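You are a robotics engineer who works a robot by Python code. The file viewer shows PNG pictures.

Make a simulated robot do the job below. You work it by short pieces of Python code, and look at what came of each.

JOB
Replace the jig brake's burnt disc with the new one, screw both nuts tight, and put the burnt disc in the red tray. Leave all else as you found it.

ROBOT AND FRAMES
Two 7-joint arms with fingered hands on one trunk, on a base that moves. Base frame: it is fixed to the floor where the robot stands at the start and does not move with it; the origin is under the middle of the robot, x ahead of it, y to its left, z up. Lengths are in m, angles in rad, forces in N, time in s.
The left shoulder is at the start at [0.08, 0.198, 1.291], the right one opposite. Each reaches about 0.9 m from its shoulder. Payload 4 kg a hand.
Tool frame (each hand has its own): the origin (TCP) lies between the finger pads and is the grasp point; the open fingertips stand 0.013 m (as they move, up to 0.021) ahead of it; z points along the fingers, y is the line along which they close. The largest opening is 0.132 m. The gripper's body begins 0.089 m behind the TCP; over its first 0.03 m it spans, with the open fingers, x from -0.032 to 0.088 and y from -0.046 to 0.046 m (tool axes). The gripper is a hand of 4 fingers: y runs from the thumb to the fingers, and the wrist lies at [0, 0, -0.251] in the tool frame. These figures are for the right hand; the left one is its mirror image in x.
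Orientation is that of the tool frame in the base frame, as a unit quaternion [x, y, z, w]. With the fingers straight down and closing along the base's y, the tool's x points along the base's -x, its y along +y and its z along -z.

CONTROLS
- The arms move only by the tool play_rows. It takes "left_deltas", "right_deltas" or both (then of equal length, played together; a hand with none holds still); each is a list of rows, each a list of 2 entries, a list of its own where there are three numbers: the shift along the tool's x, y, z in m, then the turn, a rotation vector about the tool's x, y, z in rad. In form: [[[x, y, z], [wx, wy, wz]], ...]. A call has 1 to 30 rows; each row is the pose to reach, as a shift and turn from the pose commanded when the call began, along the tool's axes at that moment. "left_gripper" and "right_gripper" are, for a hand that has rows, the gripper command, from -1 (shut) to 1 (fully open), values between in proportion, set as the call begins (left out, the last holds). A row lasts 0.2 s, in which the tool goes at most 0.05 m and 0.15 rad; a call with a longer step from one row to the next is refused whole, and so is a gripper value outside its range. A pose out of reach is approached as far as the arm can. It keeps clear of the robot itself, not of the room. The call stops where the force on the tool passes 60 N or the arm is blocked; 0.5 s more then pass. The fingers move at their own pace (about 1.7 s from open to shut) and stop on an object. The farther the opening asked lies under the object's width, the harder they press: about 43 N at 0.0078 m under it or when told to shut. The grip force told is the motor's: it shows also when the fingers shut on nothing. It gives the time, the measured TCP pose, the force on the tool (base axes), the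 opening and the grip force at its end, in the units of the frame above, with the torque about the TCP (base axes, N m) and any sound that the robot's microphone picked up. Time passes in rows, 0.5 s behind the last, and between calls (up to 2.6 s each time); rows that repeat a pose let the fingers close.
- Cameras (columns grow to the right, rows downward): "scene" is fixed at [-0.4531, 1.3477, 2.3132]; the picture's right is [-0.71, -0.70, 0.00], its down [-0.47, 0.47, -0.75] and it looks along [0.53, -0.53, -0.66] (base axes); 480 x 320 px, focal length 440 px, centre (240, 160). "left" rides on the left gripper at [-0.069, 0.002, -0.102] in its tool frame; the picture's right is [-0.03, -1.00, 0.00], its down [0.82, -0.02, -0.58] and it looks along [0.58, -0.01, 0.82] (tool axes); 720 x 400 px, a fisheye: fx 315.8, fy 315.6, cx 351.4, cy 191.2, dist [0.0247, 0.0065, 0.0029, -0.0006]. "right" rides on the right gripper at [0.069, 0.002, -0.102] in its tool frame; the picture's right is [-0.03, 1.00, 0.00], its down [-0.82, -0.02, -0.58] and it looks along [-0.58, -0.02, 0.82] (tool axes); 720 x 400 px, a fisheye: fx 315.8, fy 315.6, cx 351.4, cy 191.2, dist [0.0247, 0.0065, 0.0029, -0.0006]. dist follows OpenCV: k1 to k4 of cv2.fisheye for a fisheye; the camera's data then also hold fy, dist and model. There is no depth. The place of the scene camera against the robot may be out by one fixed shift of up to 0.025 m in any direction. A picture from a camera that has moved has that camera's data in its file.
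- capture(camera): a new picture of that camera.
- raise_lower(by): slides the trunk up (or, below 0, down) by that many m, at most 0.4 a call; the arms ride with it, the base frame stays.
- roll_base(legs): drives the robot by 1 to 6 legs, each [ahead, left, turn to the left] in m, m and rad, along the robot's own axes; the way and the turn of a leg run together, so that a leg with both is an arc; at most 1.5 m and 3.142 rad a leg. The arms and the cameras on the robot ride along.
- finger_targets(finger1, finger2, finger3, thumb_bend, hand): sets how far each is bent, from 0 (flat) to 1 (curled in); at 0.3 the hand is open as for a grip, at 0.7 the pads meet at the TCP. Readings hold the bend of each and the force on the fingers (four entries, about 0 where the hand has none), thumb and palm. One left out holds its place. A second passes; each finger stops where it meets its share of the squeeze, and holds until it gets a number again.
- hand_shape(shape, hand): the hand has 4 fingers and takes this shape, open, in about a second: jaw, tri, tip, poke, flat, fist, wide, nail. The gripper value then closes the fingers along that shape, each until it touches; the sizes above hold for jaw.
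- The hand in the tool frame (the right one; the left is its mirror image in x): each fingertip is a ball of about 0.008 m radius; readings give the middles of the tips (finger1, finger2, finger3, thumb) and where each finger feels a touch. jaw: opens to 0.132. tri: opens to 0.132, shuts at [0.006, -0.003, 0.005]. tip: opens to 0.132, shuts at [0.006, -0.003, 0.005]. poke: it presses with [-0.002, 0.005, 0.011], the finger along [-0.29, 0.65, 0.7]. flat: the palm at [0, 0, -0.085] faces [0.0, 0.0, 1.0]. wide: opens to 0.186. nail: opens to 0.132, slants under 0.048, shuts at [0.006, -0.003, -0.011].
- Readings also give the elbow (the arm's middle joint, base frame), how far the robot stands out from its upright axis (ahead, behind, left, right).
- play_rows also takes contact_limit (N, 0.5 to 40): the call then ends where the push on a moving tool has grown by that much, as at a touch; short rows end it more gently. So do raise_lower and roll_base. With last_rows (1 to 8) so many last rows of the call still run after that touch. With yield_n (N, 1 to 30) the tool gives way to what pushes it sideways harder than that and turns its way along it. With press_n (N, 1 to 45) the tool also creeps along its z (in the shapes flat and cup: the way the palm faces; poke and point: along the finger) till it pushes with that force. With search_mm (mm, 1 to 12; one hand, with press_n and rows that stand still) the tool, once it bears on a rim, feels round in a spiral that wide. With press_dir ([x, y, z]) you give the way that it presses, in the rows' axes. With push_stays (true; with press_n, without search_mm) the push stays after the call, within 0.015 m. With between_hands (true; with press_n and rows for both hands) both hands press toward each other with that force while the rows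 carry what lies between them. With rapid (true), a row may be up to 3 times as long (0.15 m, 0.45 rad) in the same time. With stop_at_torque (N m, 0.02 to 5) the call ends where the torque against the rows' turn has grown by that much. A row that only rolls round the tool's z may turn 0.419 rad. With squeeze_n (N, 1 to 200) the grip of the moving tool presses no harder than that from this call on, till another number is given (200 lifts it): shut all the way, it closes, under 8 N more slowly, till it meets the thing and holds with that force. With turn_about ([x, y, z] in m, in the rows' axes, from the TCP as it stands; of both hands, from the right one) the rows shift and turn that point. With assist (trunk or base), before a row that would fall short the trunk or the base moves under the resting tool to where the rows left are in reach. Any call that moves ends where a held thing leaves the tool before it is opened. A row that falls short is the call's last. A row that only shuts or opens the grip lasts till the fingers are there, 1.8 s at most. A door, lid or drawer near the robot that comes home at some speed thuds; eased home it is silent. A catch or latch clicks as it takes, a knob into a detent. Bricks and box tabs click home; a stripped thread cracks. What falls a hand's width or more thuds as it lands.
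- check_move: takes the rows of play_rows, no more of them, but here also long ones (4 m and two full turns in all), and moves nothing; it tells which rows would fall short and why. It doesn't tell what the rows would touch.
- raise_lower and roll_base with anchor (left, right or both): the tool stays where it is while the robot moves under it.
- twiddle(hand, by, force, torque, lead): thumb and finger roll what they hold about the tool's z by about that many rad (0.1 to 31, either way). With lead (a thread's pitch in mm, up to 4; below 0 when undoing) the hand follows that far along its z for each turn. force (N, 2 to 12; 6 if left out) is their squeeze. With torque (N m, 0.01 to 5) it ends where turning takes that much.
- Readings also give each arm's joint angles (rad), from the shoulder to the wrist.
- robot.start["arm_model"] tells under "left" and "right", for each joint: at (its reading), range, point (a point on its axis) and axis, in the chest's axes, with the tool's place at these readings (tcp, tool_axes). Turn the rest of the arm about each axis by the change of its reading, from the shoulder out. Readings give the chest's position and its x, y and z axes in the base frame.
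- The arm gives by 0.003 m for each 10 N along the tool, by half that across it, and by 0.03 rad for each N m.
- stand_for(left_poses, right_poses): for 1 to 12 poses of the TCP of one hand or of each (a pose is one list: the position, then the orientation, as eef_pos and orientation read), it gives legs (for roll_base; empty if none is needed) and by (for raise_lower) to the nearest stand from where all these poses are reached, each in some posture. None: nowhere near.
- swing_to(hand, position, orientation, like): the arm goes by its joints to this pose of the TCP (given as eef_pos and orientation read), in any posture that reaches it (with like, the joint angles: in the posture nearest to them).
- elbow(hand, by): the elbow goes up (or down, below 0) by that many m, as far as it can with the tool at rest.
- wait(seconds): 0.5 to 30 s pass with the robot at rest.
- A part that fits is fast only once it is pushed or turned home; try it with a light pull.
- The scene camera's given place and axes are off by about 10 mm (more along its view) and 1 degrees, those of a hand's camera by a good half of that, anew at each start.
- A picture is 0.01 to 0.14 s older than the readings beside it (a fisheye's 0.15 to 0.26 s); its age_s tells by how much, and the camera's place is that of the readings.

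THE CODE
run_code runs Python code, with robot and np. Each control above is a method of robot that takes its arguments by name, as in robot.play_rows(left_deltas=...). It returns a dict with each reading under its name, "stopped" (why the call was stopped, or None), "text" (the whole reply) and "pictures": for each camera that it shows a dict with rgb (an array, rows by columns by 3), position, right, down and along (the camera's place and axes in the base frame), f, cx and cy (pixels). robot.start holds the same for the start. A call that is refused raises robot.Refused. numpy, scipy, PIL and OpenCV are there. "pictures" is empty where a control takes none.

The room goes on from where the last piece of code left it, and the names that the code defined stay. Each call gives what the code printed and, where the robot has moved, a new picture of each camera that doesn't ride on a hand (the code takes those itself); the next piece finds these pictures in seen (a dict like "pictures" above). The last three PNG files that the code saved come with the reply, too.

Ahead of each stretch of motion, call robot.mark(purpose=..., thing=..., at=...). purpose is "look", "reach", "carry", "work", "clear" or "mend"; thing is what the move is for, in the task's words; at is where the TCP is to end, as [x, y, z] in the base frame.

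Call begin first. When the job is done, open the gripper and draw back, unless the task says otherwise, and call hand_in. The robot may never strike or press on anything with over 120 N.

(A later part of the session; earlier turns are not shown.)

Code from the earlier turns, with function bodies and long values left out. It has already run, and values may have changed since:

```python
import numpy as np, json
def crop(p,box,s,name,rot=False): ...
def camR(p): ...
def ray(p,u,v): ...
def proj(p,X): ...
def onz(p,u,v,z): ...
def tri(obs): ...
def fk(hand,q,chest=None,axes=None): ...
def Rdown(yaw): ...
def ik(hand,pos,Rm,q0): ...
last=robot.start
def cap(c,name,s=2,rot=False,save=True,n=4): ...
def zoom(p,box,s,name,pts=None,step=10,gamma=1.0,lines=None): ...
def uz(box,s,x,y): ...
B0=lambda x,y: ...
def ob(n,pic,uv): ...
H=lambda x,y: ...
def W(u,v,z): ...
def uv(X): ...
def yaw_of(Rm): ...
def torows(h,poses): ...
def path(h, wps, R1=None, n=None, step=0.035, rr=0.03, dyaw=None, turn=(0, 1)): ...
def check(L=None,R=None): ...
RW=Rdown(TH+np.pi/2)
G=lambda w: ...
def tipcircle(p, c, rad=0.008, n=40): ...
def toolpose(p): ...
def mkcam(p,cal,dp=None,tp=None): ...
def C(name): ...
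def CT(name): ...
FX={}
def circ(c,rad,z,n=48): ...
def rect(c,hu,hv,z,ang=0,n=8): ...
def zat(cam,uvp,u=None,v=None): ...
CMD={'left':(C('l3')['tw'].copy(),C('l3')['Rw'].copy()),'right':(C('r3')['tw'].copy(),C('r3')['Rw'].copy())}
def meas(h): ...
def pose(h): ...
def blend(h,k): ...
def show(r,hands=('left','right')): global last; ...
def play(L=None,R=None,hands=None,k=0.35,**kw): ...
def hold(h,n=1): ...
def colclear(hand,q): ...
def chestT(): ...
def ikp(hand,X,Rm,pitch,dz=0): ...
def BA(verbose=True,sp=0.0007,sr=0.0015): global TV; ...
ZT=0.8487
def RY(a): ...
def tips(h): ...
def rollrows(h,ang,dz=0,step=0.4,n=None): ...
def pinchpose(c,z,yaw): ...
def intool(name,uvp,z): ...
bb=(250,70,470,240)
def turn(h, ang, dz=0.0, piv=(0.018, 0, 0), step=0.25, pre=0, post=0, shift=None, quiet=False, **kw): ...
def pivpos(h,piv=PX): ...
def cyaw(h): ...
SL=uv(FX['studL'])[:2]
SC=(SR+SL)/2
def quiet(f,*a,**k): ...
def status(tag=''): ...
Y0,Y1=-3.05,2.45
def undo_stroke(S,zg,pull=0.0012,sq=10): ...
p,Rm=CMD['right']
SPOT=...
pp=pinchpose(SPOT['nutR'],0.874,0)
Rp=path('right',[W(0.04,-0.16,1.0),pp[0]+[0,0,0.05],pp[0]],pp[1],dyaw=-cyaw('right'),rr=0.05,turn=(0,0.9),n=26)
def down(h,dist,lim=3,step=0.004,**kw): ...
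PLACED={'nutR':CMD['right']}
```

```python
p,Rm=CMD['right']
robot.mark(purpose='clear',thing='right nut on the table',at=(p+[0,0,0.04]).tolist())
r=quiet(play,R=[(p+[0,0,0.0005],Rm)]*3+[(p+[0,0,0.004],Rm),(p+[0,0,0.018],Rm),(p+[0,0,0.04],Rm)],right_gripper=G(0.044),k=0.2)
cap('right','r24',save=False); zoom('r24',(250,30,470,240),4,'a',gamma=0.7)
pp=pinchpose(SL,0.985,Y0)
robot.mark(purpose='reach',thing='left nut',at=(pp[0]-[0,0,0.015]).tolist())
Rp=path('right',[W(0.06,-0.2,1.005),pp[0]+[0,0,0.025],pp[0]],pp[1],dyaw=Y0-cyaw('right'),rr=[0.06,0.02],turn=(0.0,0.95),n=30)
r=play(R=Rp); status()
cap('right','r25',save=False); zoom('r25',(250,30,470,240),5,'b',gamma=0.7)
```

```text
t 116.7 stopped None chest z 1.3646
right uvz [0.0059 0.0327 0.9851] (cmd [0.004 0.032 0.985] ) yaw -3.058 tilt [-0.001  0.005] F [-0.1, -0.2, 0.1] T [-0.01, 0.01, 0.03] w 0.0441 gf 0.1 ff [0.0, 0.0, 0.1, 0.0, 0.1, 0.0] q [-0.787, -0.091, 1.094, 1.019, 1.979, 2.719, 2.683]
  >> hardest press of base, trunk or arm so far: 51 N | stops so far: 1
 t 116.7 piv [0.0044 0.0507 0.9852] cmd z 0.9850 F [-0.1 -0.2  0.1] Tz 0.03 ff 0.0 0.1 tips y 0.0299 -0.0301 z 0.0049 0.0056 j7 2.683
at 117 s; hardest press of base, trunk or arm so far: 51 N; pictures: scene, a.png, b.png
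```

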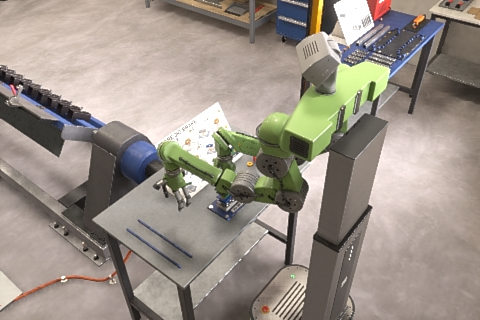

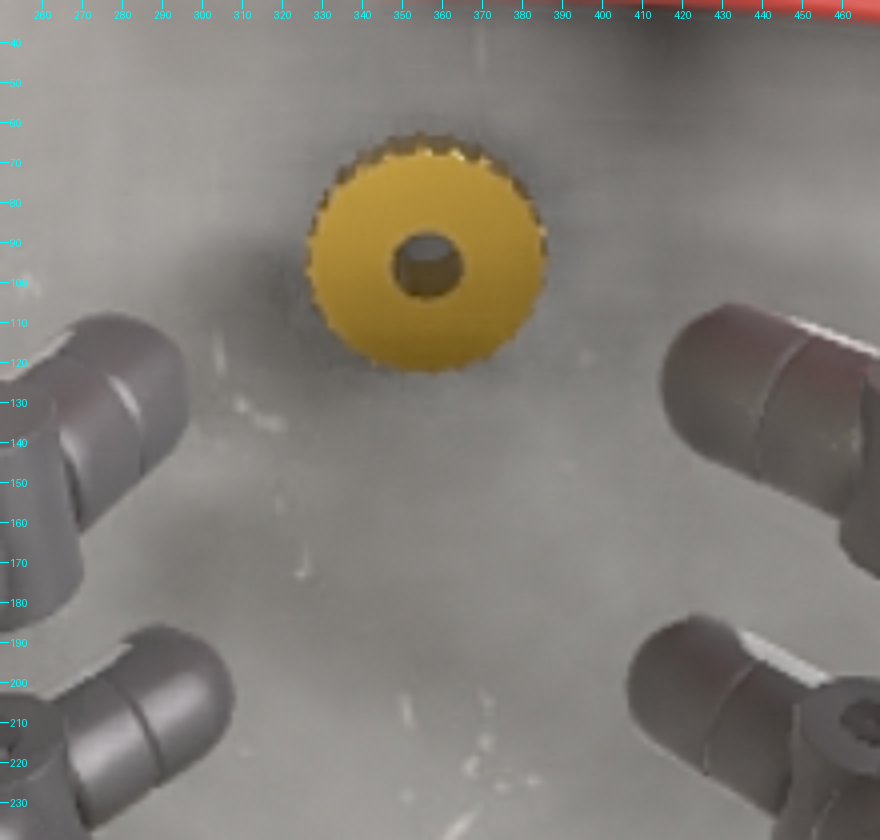

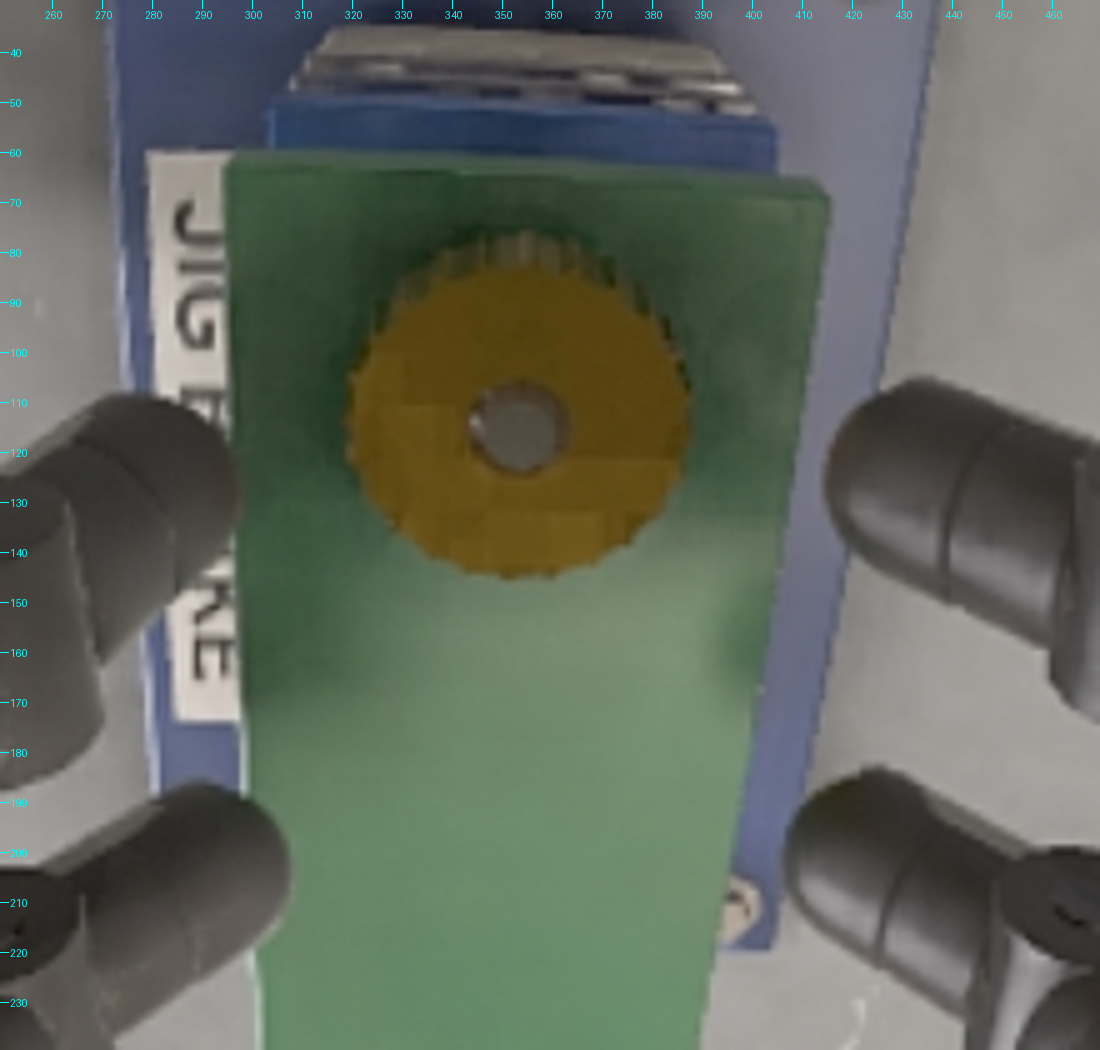

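```python
b6=(250,30,470,240)
ob('studL','r25',uz(b6,5,520,430)); ob('gNL','r25',uz(b6,5,222,168)); ob('gFL','r25',uz(b6,5,831,200)); ob('lab1','r25',uz(b6,5,146,151))
st=intool('r25',uz(b6,5,520,430),0.985-0.9706); print('stud in tool',st, uv(onz(C('r25'),*uz(b6,5,520,430),0.9706)))
print('nutR rests at',uv(onz(C('r24'),*uz(b6,4,428,265),ZT+0.0147)))
p,Rm=CMD['right']; tgt=p+Rm@(np.r_[st[:2],0]-[0.0175,0,0]); tgt[2]=0.9701
robot.mark(purpose='work',thing='unscrew left nut',at=pinchpose(SL,0.975,Y1)[0].tolist())
r=quiet(play,R=path('right',[tgt],Rm,n=3),k=0.1); status('down')
r=quiet(play,R=hold('right',9),right_gripper=-1,squeeze_n=25,k=0); status('shut')
for a in [0.15,0.35]:
    r=quiet(turn,'right',a,piv=(0.0178,0,0),step=0.09); status('turn')
```

```text
stud in tool [ 0.0181 -0.0006  0.0144] [0.0038 0.0507 0.9706]
nutR rests at [ 0.0873 -0.2473  0.8634]
down t 117.8 piv [0.0023 0.0514 0.9709] cmd z 0.9702 F [ 0.2  1.2 -0.1] Tz 0.01 ff 0.1 0.0 tips y 0.0299 -0.0301 z 0.0049 0.0056 j7 2.723
shut t 120.9 piv [0.0015 0.0523 0.969 ] cmd z 0.9702 F [ 0.   0.4 -0. ] Tz 0.01 ff 21.0 20.9 tips y 0.0182 -0.0173 z 0.004 0.0042 j7 2.724
turn t 122.5 piv [0.0033 0.0515 0.9709] cmd z 0.9702 F [1.4 0.  0.4] Tz -0.04 ff 13.9 12.6 tips y 0.0182 -0.0173 z 0.004 0.0042 j7 2.585
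turn t 123.9 piv [0.0025 0.0501 0.9709] cmd z 0.9702 F [ 1.2 -0.6  0.6] Tz -0.28 ff 23.7 22.9 tips y 0.0182 -0.0173 z 0.004 0.0042 j7 2.292
at 124 s; hardest press of base, trunk or arm so far: 51 N; pictures: scene
```

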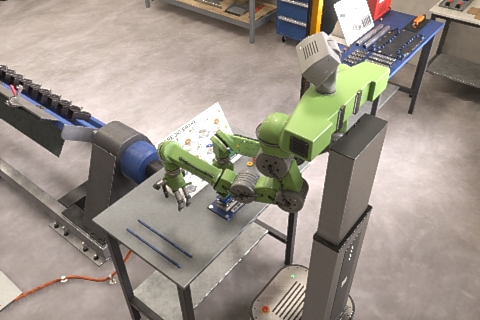

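```python
r=quiet(turn,'right',1.3,dz=0.0002,piv=(0.0178,0,0),step=0.14); F,tz,t,ff=status('turn')
if abs(tz)<0.2:
    r=quiet(turn,'right',Y1-cyaw('right'),shift=W(*SL,0.9712)-pivpos('right'),piv=(0.0178,0,0),step=0.3,rapid=True,post=2,squeeze_n=12); status('stroke0')
    zg=0.9710
    for i in range(1,5):
        zg+=undo_stroke(SL,zg,pull=0.0005 if i<3 else 0.0022); F,tz,t,ff=status('stroke %d zg %.4f'%(i,zg))
        if last['stopped'] or min(ff[0],ff[4])<2 or np.hypot(*F[:2])>10 or (i>=3 and F[2]>-1.0): break
cap('right','r26',save=False); zoom('r26',bb,5,'a',gamma=0.7)
cap('left','l26',save=False); zoom('l26',(270,290,380,380),10,'b',gamma=0.7)
```

```text
turn t 126.5 piv [0.0013 0.0505 0.9718] cmd z 0.9704 F [-0.2  0.9 -0.5] Tz -0.03 ff 9.9 8.5 tips y 0.018 -0.0189 z 0.0054 0.0051 j7 1.154
stroke0 t 129.8 piv [0.0032 0.0514 0.972 ] cmd z 0.9712 F [ 2.9  1.3 -1.4] Tz -0.06 ff 10.3 9.7 tips y 0.018 -0.0183 z 0.0054 0.0047 j7 -2.496
stroke 1 zg 0.9721 t 140.8 piv [0.0019 0.0503 0.9736] cmd z 0.9726 F [-0.4  0.8  0.1] Tz 0.01 ff 3.7 4.8 tips y 0.0192 -0.019 z 0.005 0.0047 j7 -2.482
stroke 2 zg 0.9732 t 152.3 piv [0.0022 0.0509 0.9734] cmd z 0.9736 F [ 0.4  0.2 -0.7] Tz -0.02 ff 8.9 9.0 tips y 0.018 -0.0187 z 0.0053 0.0057 j7 -2.466
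stroke 3 zg 0.9743 t 162.9 piv [0.0026 0.0508 0.9746] cmd z 0.9764 F [-0.2  0.9 -3.6] Tz -0.04 ff 8.4 9.0 tips y 0.0186 -0.0185 z 0.0047 0.0051 j7 -2.461
stroke 4 zg 0.9754 t 174.0 piv [0.002  0.0499 0.9776] cmd z 0.9775 F [ 0.   0.8 -0.6] Tz 0.00 ff 8.3 8.7 tips y 0.0182 -0.0197 z 0.0049 0.005 j7 -2.477
at 174 s; hardest press of base, trunk or arm so far: 51 N; pictures: scene, a.png, b.png
```

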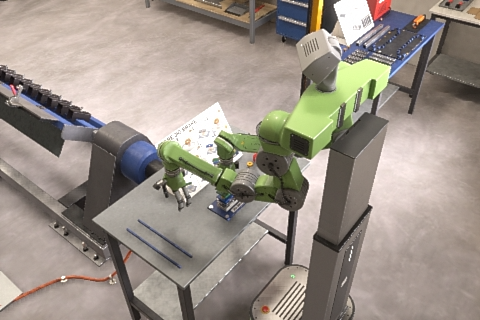

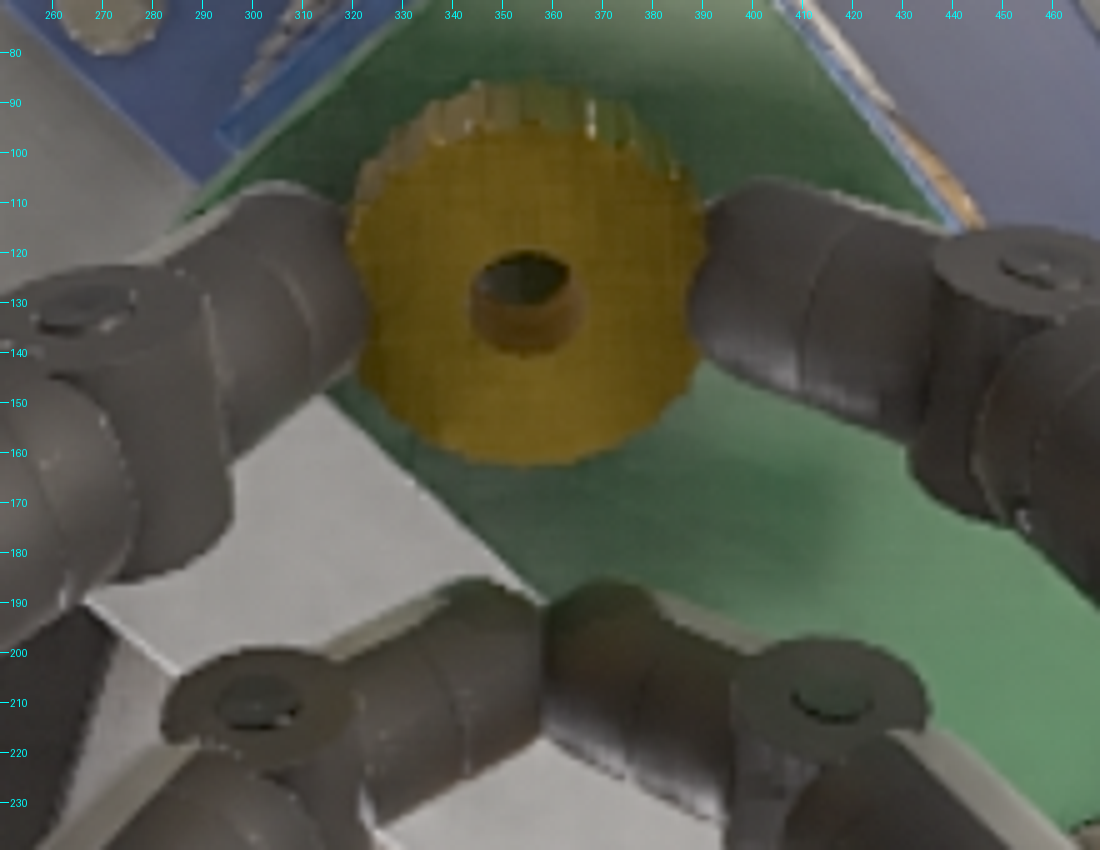

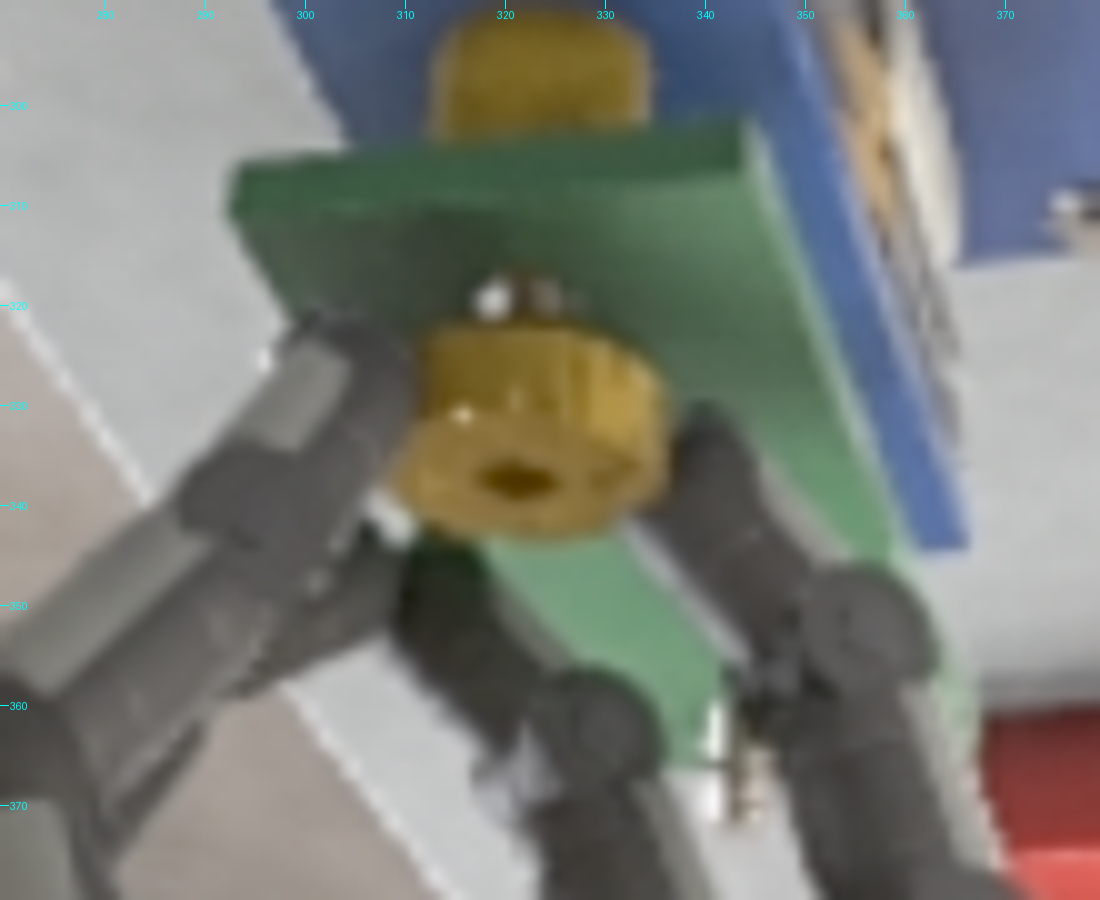

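```python
p,Rm=CMD['right']
pp=pinchpose(SPOT['nutL'],0.872,0)
robot.mark(purpose='carry',thing='left nut to the table',at=(pp[0]-[0,0,0.007]).tolist())
r=quiet(play,R=[(p+[0,0,0.004*k],Rm) for k in range(1,7)],contact_limit=5,k=0.2); status('lift')
if not r['stopped']:
    Rp=path('right',[W(0.04,-0.16,1.0),pp[0]+[0,0,0.05],pp[0]],pp[1],dyaw=-cyaw('right'),rr=0.05,turn=(0,0.9),n=27)
    Lp=hold('left',13)+path('left',[W(0.05,0.12,1.015),W(*SC,1.0)],RW,n=14,rr=0.06)
    r=play(Lp,Rp); print(colclear('left',r['left_joint angles']))
    r=quiet(down,'right',0.012,lim=2.5,step=0.003); status('set'); PLACED['nutL']=CMD['right']
    cap('right','r27'); cap('left','l27')
```

```text
lift t 175.6 piv [0.003  0.0497 1.002 ] cmd z 1.0016 F [-0.6  0.3 -0.7] Tz -0.03 ff 8.6 8.6 tips y 0.0182 -0.0197 z 0.0049 0.005 j7 -2.524
t 182.1 stopped None chest z 1.3714
left uvz [ 0.0023 -0.0017  1.0004] (cmd [ 0.0026 -0.0019  1.    ] ) yaw -0.001 tilt [0.001 0.001] F [1.0, -0.4, 0.6] T [-0.02, 0.04, -0.01] w 0.0788 gf 0.1 ff [0.0, 0.1, 0.0, 0.0, 0.0, 0.0] q [-0.372, -0.684, 1.468, 1.251, 1.943, 2.754, -0.827]
right uvz [ 0.0885 -0.1951  0.8732] (cmd [ 0.088 -0.195  0.872] ) yaw -0.000 tilt [ 0.004 -0.006] F [0.2, 1.4, -0.2] T [-0.04, 0.01, -0.03] w 0.014 gf 9.9 ff [9.3, 0.1, 0.1, 0.1, 9.3, 0.0] q [-0.211, -0.239, 0.908, 1.103, 2.351, 2.21, -0.571]
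  >> hardest press of base, trunk or arm so far: 51 N | stops so far: 1
0.10277928989776677
t 183.6 stopped stopped in row 4 (right hand): the force on the tool changed by as much as was asked; the commanded pose now lies on the row's line, as far along as the tool got chest z 1.3713
right uvz [ 0.0889 -0.1961  0.8661] (cmd [ 0.0882 -0.195   0.8604] ) yaw -0.001 tilt [ 0.004 -0.007] F [-0.6, -0.3, 0.2] T [0.0, 0.02, -0.03] w 0.0143 gf 10.4 ff [10.0, 0.0, 0.0, 0.0, 9.8, 0.0] q [-0.213, -0.23, 0.885, 1.101, 2.367, 2.183, -0.553]
  >> hardest press of base, trunk or arm so far: 51 N | stops so far: 1 | stopped in row 4 (right hand): the force on the tool changed by as much as was asked; the commanded pose now lies on the row's line, as far along as the tool got

set t 183.6 piv [ 0.0888 -0.2141  0.8662] cmd z 0.8661 F [-0.6 -0.2  0.2] Tz -0.02 ff 10.0 9.8 tips y 0.0182 -0.0197 z 0.0049 0.005 j7 -0.553
at 184 s; hardest press of base, trunk or arm so far: 51 N; pictures: scene, r27.png, l27.png
```

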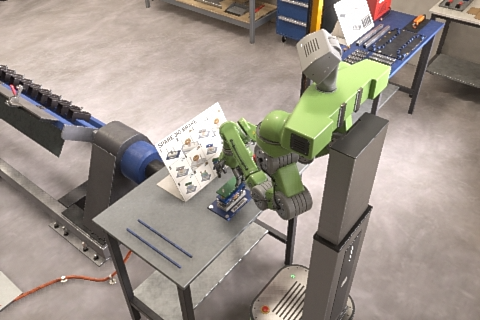

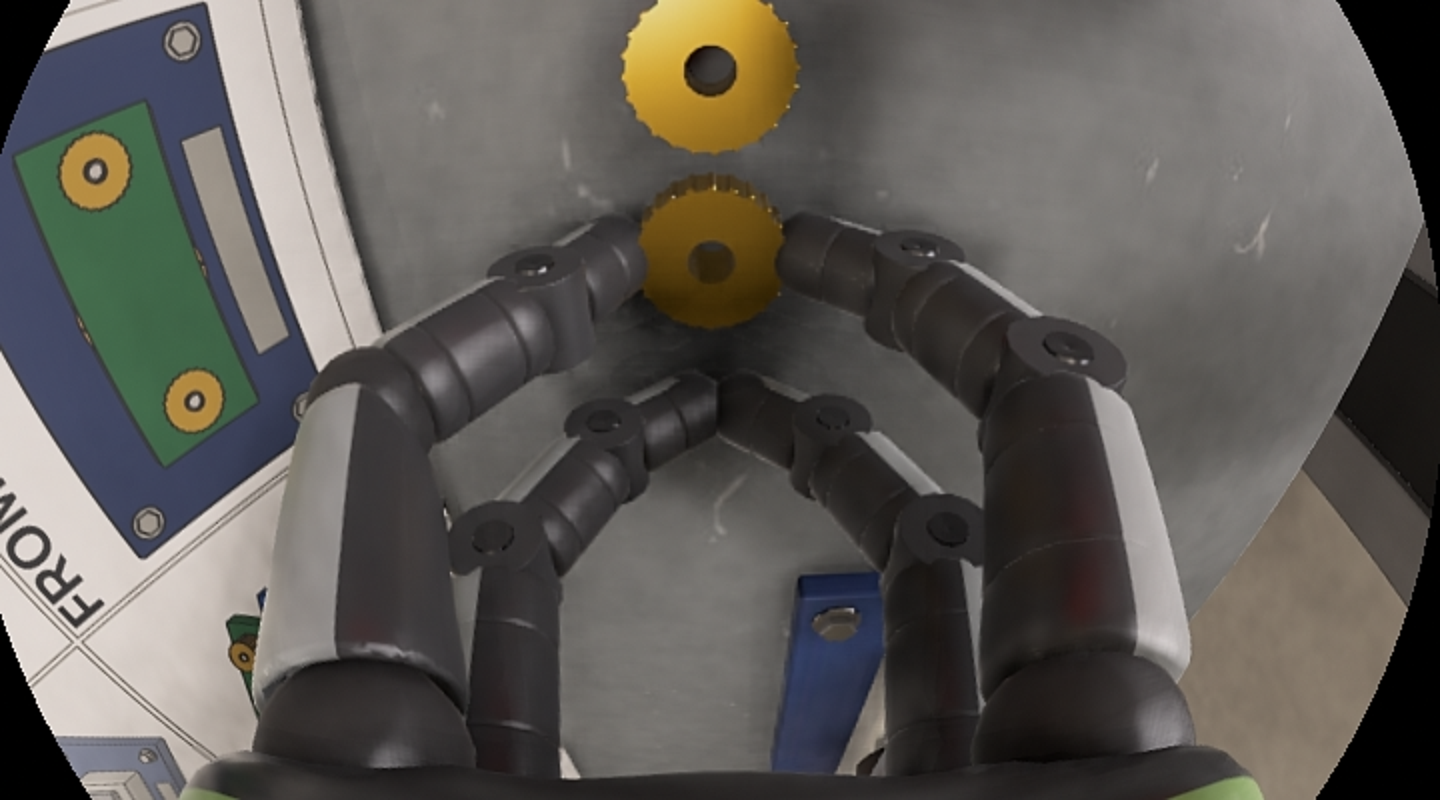

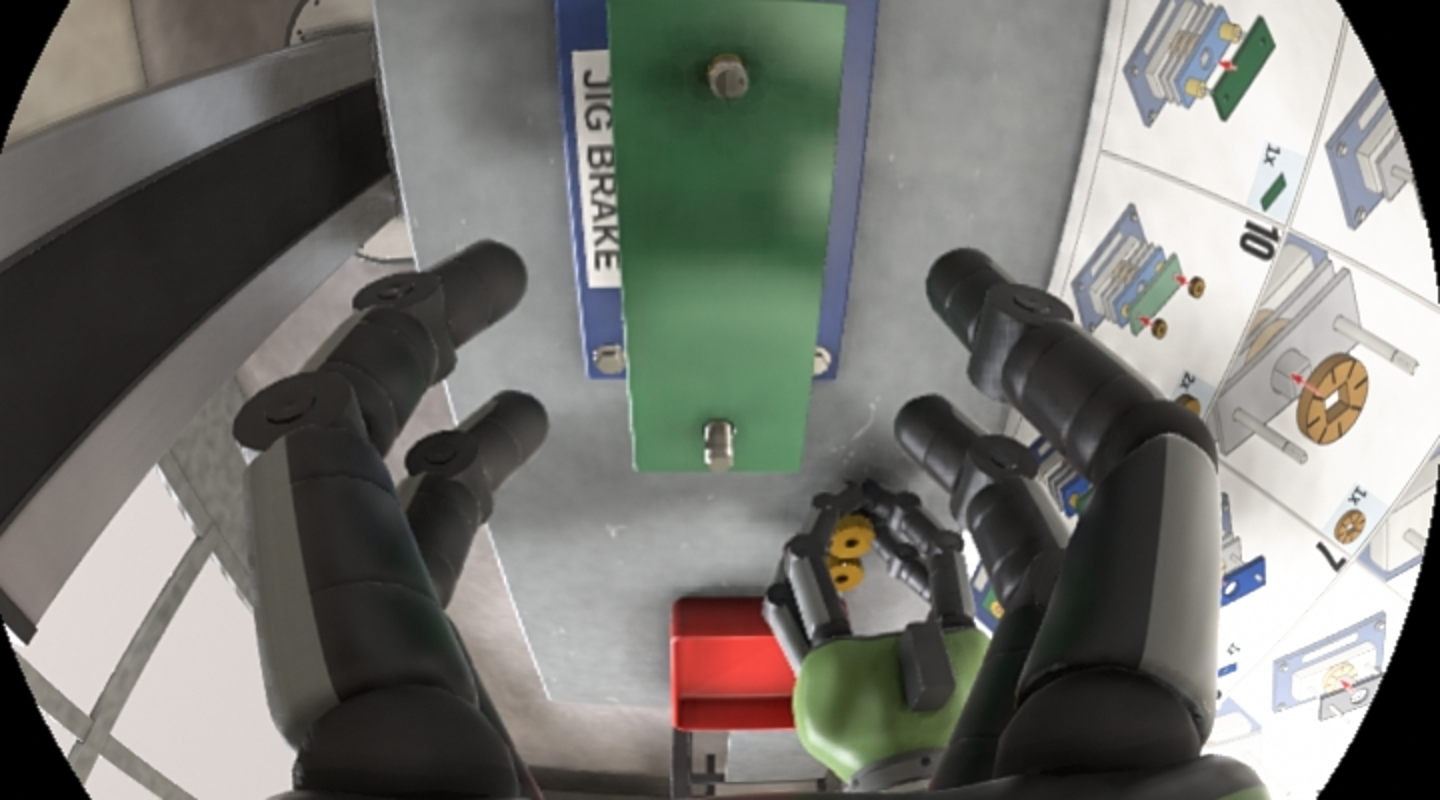

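```python
zoom('l27',(295,0,435,70),8,'a',gamma=0.8); zoom('l27',(295,190,435,250),8,'b',gamma=0.8)
```

```text
at 184 s; hardest press of base, trunk or arm so far: 51 N; pictures: a.png, b.png
```

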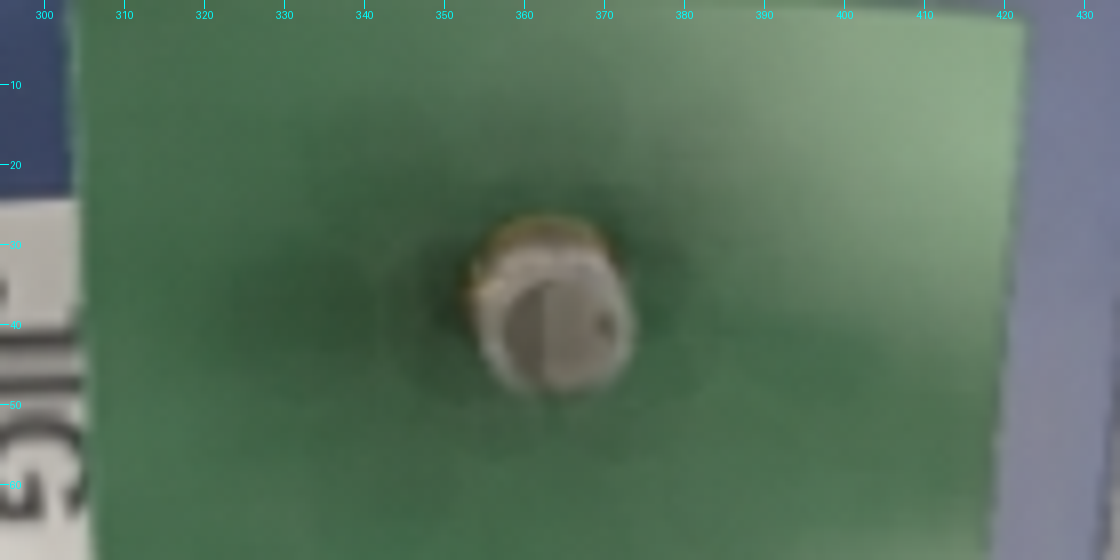

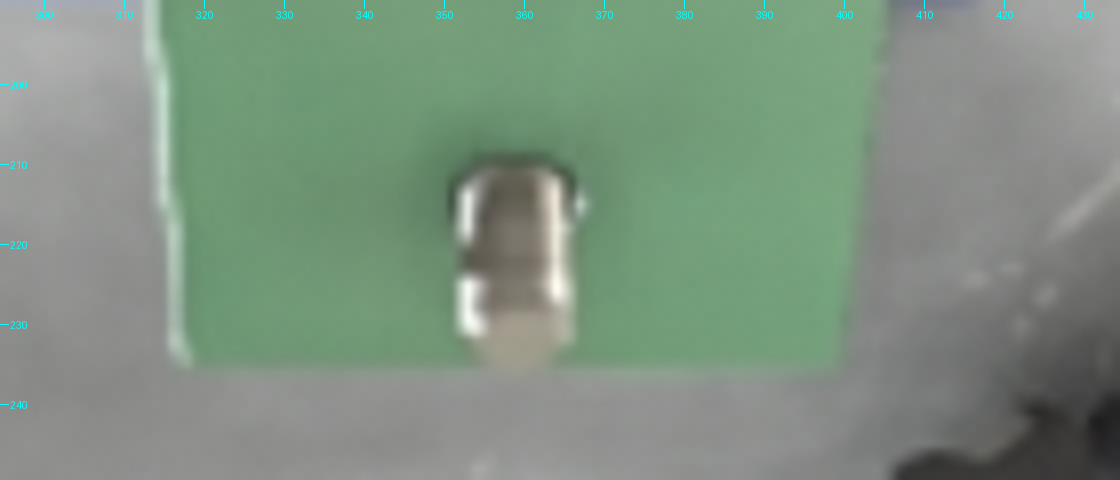

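```python
ba=(295,0,435,70); bb2=(295,190,435,250)
ob('studL','l27',uz(ba,8,560,335)); ob('studR','l27',uz(bb2,8,515,343)); ob('gNR','l27',uz(bb2,8,177,367)); ob('gFR','l27',uz(bb2,8,839,370)); ob('gFL','l27',uz(ba,8,1026,20))
print('studs in left tool',intool('l27',uz(ba,8,560,335),1.0002-0.9707),intool('l27',uz(bb2,8,515,343),1.0002-0.9707))
BA()
SR=uv(FX['studR'])[:2]; SL=uv(FX['studL'])[:2]; SC=(SR+SL)/2; print(SC,np.arctan2(SR[0]-SL[0],SL[1]-SR[1]))
```

```text
studs in left tool [-0.0517  0.0002  0.0295] [ 0.0532 -0.0002  0.0295]
cost 64.42954805130515 rms 0.4144635365414091
[('l2', 'gFL', [0.4, 1.2]), ('r0', 'gNL', [0.0, -1.6]), ('r0', 'lab4', [-1.0, 1.1]), ('r2', 'gFR', [0.6, 2.1]), ('r3', 'tip', [0.3, -0.5]), ('r3', 'tip', [1.4, 0.4]), ('r3', 'tip', [1.1, -0.7]), ('r3', 'tip', [-0.1, -1.3]), ('r4', 'tip', [-0.8, 1.0]), ('r4', 'tip', [-1.1, 0.7]), ('r4', 'tip', [-0.3, 0.1]), ('r4', 'tip', [-1.2, -0.1]), ('l4', 'tip', [-0.3, 0.7]), ('l4', 'tip', [-0.1, 0.4]), ('l4', 'tip', [-0.3, -0.2]), ('l4', 'tip', [0.4, -0.7])]
{'left': array([-0.002 ,  0.0039, -0.0037, -0.0002, -0.0045,  0.0127]), 'right': array([-0.0008, -0.0024, -0.0034, -0.0001, -0.0155, -0.0029])} [ 0.0003 -0.0014]
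studR [ 0.0028 -0.0538  0.9707] 8
studL [0.0025 0.0503 0.9703] 9
gNR [-0.024  -0.0717  0.9543] 6
gNL [-0.0243  0.0679  0.9553] 8
gFL [0.0291 0.0684 0.955 ] 9
gFR [ 0.0296 -0.0713  0.955 ] 7
tabL [-0.1384  0.4577  0.8485] 6
rail1 [-0.0688  0.3365  0.8561] 7
rail2 [-0.0691  0.4011  0.856 ] 7
scr1 [-0.0533 -0.2186  0.8488] 2
rail1f [0.2492 0.3379 0.8601] 2
rail2f [0.2508 0.4024 0.8581] 2
{'l0': [0.3, -0.0, -0.0], 'l1': [-0.0, -0.3, 0.1], 'l2': [0.4, 0.2, -0.0], 'l27': [0.2, 0.3, -0.3], 'l3': [-0.4, 0.3, 0.1], 'l4': [-0.2, -0.7, -0.2], 'r0': [0.1, 0.1, 0.1], 'r1': [-0.0, 0.5, 0.4], 'r10': [0.7, -1.1, -0.5], 'r13': [0.1, 0.6, 0.1], 'r2': [1.7, 0.5, -0.7], 'r25': [-1.1, -0.1, 0.8], 'r3': [-0.9, 0.0, 0.3], 'r4': [-0.4, -0.3, 0.3]}
[ 0.0027 -0.0017] 0.002308482263565951
at 184 s; hardest press of base, trunk or arm so far: 51 N; pictures: none, as the robot has not moved
```

```python
PARKR=W(0.035,-0.2,1.0)
p,Rm=CMD['right']
robot.mark(purpose='reach',thing='green top plate',at=W(*SC,0.9565).tolist())
Rp=[(p+[0,0,0.0005],Rm)]*3+path('right',[p+[0,0,0.05],PARKR],RW,n=9,rr=0.03)
Lp=path('left',[W(SC[0],SC[1]-0.0003,0.9565)],RW,n=8)
r=play(Lp,Rp,right_gripper=G(0.04),left_gripper=G(0.07))
r=play(L=hold('left',5),left_gripper=-1,squeeze_n=14,k=0); tips('left'); print(r.get('left_mean force'))
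cap('left','l28'); cap('right','r28',save=False); zoom('r28',(260,230,460,390),6,'a',gamma=0.8)
```

```text
t 186.4 stopped None chest z 1.3738
left uvz [ 0.0016 -0.0021  0.9561] (cmd [ 0.0027 -0.002   0.9565] ) yaw -0.001 tilt [0.    0.001] F [0.6, -1.2, 1.1] T [-0.03, 0.01, 0.02] w 0.0692 gf 0.1 ff [0.0, 0.1, 0.0, 0.0, 0.1, 0.0] q [-0.374, -0.649, 1.311, 1.281, 2.136, 2.524, -0.632]
right uvz [ 0.035  -0.1999  0.9996] (cmd [ 0.035 -0.2    1.   ] ) yaw -0.000 tilt [-0.001  0.009] F [0.0, 0.1, -0.7] T [-0.02, 0.01, -0.01] w 0.0401 gf 0.0 ff [0.0, 0.1, 0.0, 0.0, 0.0, 0.0] q [-0.222, -0.595, 1.445, 1.168, 1.997, 2.707, -0.929]
  >> hardest press of base, trunk or arm so far: 51 N | stops so far: 1
t 188.1 stopped None chest z 1.3737
left uvz [ 0.0015 -0.0021  0.9558] (cmd [ 0.0023 -0.0021  0.9564] ) yaw -0.002 tilt [0.001 0.001] F [-0.1, -0.3, 0.0] T [0.01, -0.01, 0.0] w 0.0492 gf 13.8 ff [12.1, 12.1, 11.5, 0.0, 13.0, 0.1] q [-0.374, -0.649, 1.311, 1.283, 2.138, 2.524, -0.632]
  >> hardest press of base, trunk or arm so far: 51 N | stops so far: 1
  tips [[-0.0177, 0.0318, 0.0047], [0.0186, 0.0312, 0.0046], [0.0181, -0.0322, 0.0053], [-0.0175, -0.0323, 0.005]] touch [[-0.0183, 0.0266, 0.0046], [0.0177, 0.0266, 0.0053], [0.0178, -0.0263, 0.0049], [-0.0173, -0.0267, 0.004]]
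[0.07, 0.21, -0.14]
at 188 s; hardest press of base, trunk or arm so far: 51 N; pictures: scene, l28.png, a.png
```

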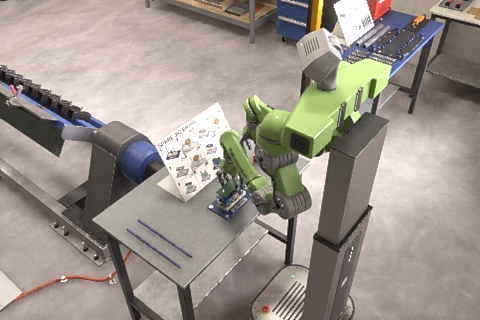

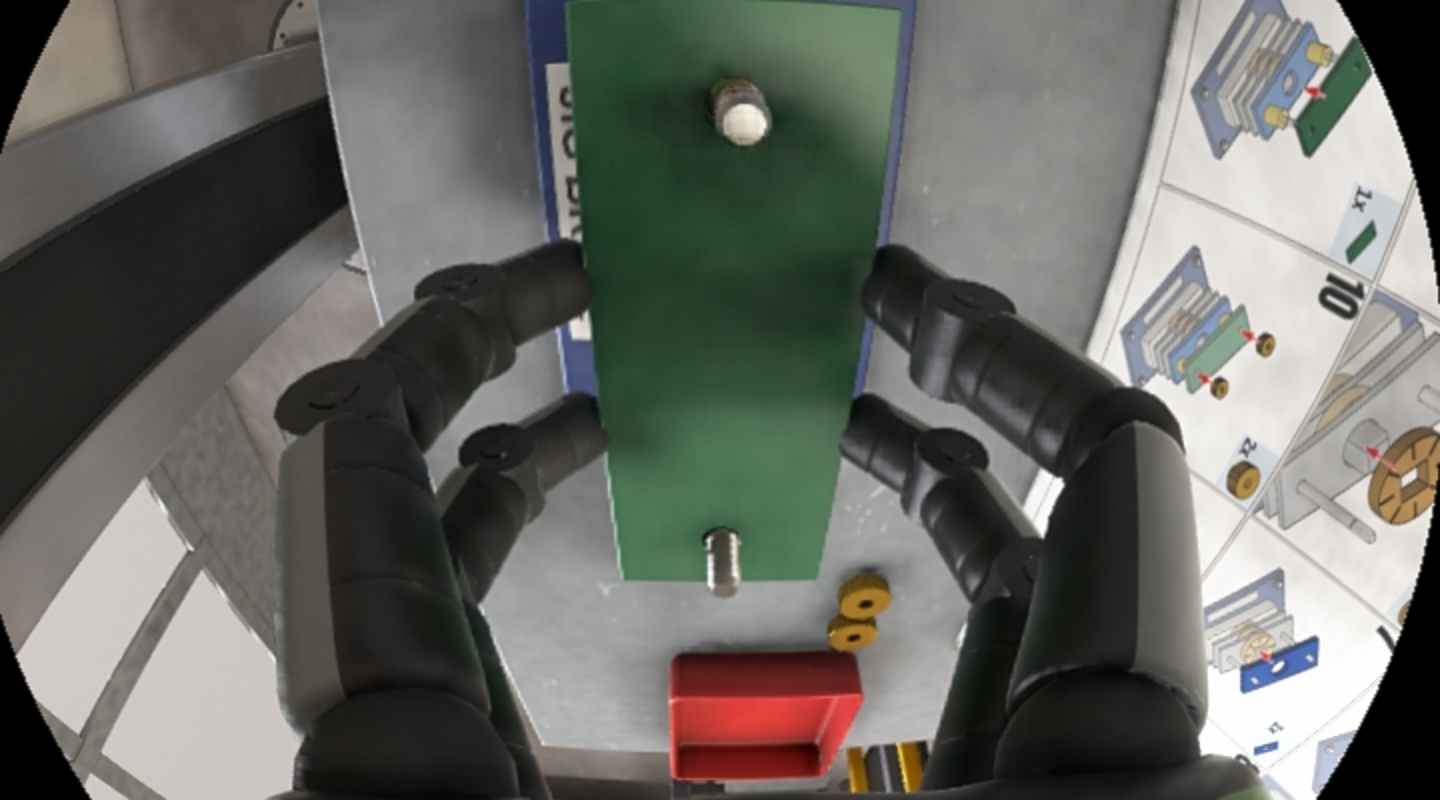

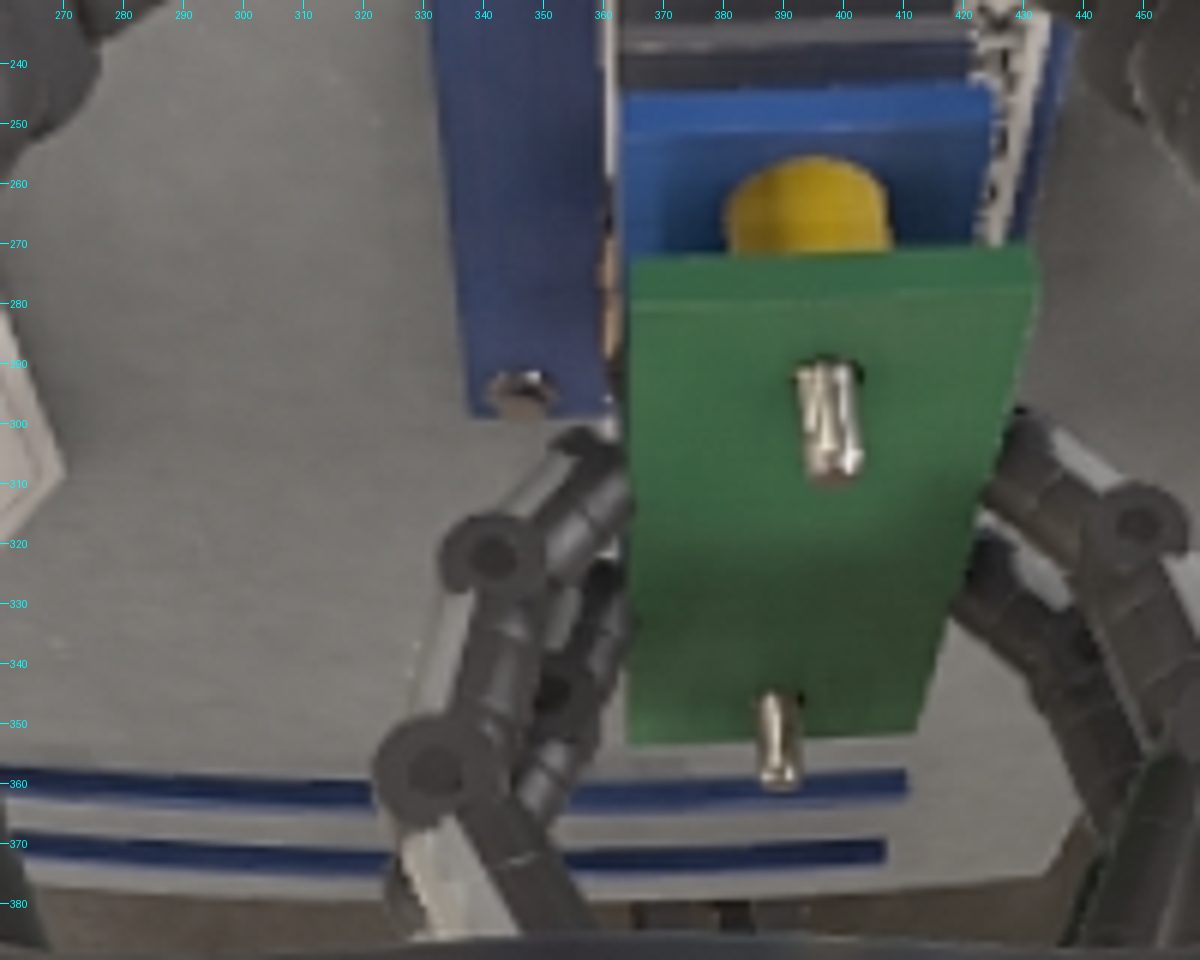

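```python
GR={'green':CMD['left']}
def up(h,dist,lim=12,step=0.005,**kw):
    p,Rm=CMD[h]; n=int(np.ceil(dist/step))
    return play(**{h[0].upper():[(p+[0,0,dist*k/n],Rm) for k in range(1,n+1)]},contact_limit=lim,**kw)
RAILV=0.3695; RU={'green':0.19,'blue':0.108,'grey1':0.026}
robot.mark(purpose='carry',thing='green plate to the rails',at=W(RU['green'],RAILV,0.865).tolist())
r=up('left',0.035,k=0.2); tips('left')
cap('left','l29')
```

```text
t 190.1 stopped None chest z 1.3738
left uvz [ 0.003  -0.0016  0.9916] (cmd [ 0.0023 -0.0021  0.9914] ) yaw -0.002 tilt [0.004 0.001] F [0.3, 0.4, -1.8] T [-0.04, -0.01, 0.02] w 0.0489 gf 13.3 ff [12.3, 12.2, 11.5, 0.0, 12.7, 0.1] q [-0.374, -0.7, 1.473, 1.222, 2.042, 2.641, -0.726]
  >> hardest press of base, trunk or arm so far: 51 N | stops so far: 1
  tips [[-0.0177, 0.0318, 0.0047], [0.0186, 0.0312, 0.0046], [0.0181, -0.0322, 0.0053], [-0.0175, -0.0323, 0.005]] touch [[-0.0182, 0.0271, 0.0052], [0.0184, 0.0272, 0.005], [0.0178, -0.0275, 0.0048], [-0.0193, -0.0274, 0.0051]]
at 190 s; hardest press of base, trunk or arm so far: 51 N; pictures: scene, l29.png
```

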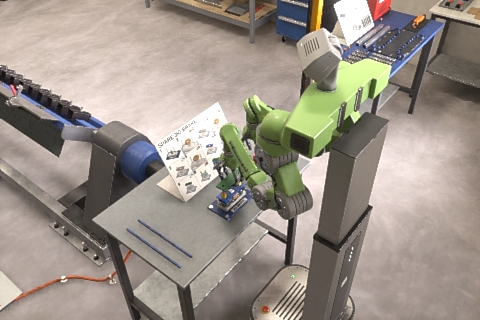

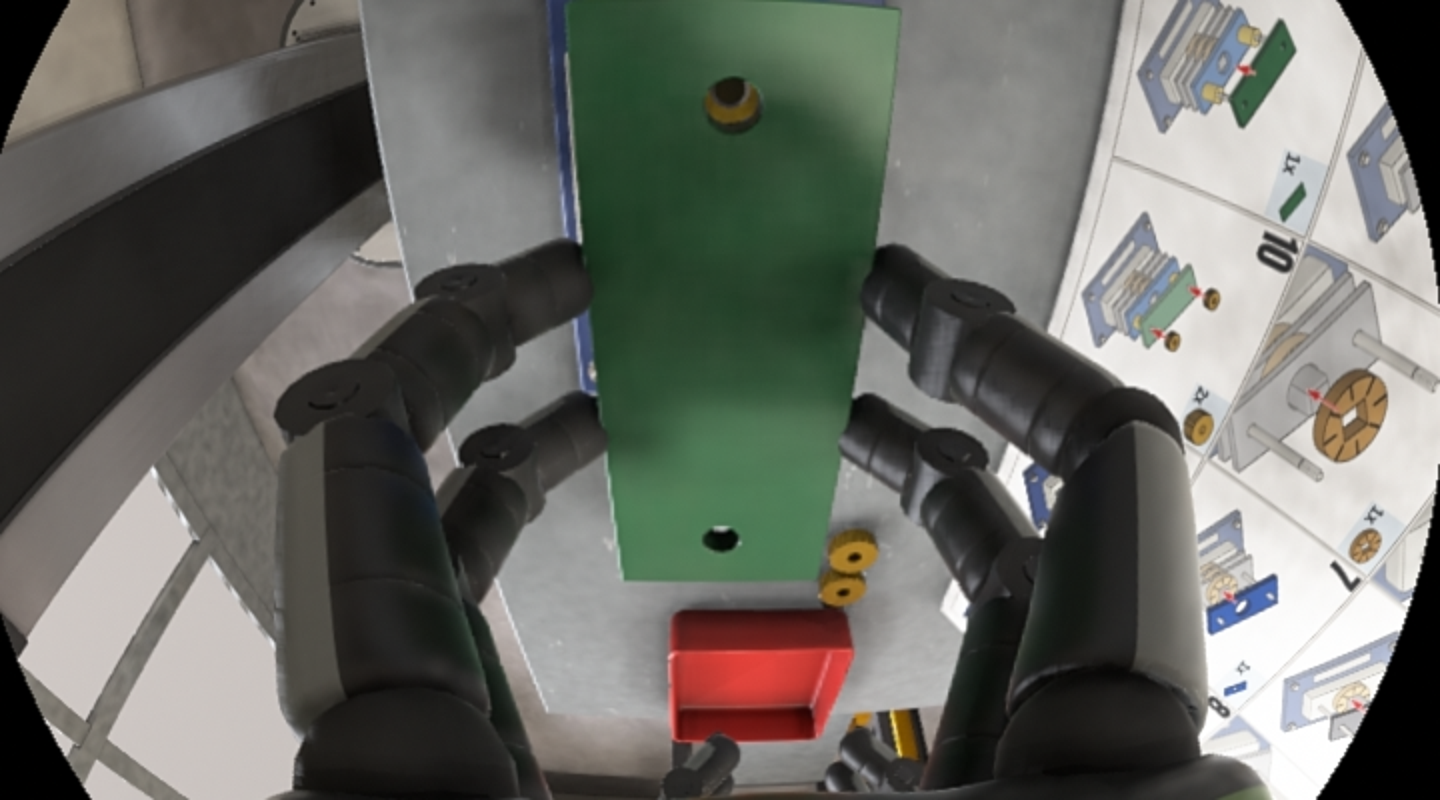

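```python
Lp=path('left',[W(0.06,0.13,0.995),W(0.16,0.33,0.95),W(RU['green'],RAILV,0.915),W(RU['green'],RAILV,0.885)],RW,rr=[0.08,0.05,0.02],n=20)
pp=pinchpose(SR,0.99,0)
Rp=hold('right',8)+path('right',[pp[0]],RW,n=10)
r=play(Lp,Rp,right_gripper=G(0.038)); print(colclear('left',r['left_joint angles']))
cap('left','l30'); cap('right','r30')
```

```text
t 192.6 stopped stopped in row 11 (left hand): the held thing left the tool; the commanded pose is now the measured one chest z 1.3738
left uvz [0.0816 0.1725 0.9856] (cmd [0.19   0.3695 0.885 ] ) yaw -0.004 tilt [-0.003 -0.005] F [0.0, -0.3, 0.6] T [0.01, 0.04, 0.02] w 0.0143 gf 0.0 ff [0.0, 0.1, 0.0, 0.0, 0.0, 0.0] q [0.145, -0.428, 1.433, 0.929, 2.152, 2.513, -1.143]
right uvz [ 0.0345 -0.196   0.9997] (cmd [ 0.0028 -0.0358  0.99  ] ) yaw 0.000 tilt [-0.003  0.007] F [0.2, 0.5, 1.2] T [0.02, 0.02, 0.01] w 0.0386 gf 0.1 ff [0.0, 0.1, 0.0, 0.1, 0.0, 0.0] q [-0.23, -0.599, 1.449, 1.169, 1.993, 2.712, -0.923]
  >> heard: thud | hardest press of base, trunk or arm so far: 51 N | stops so far: 1 | stopped in row 11 (left hand): the held thing left the tool; the commanded pose is now the measured one
0.048863607939908335
at 193 s; hardest press of base, trunk or arm so far: 51 N; pictures: scene, l30.png, r30.png
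```

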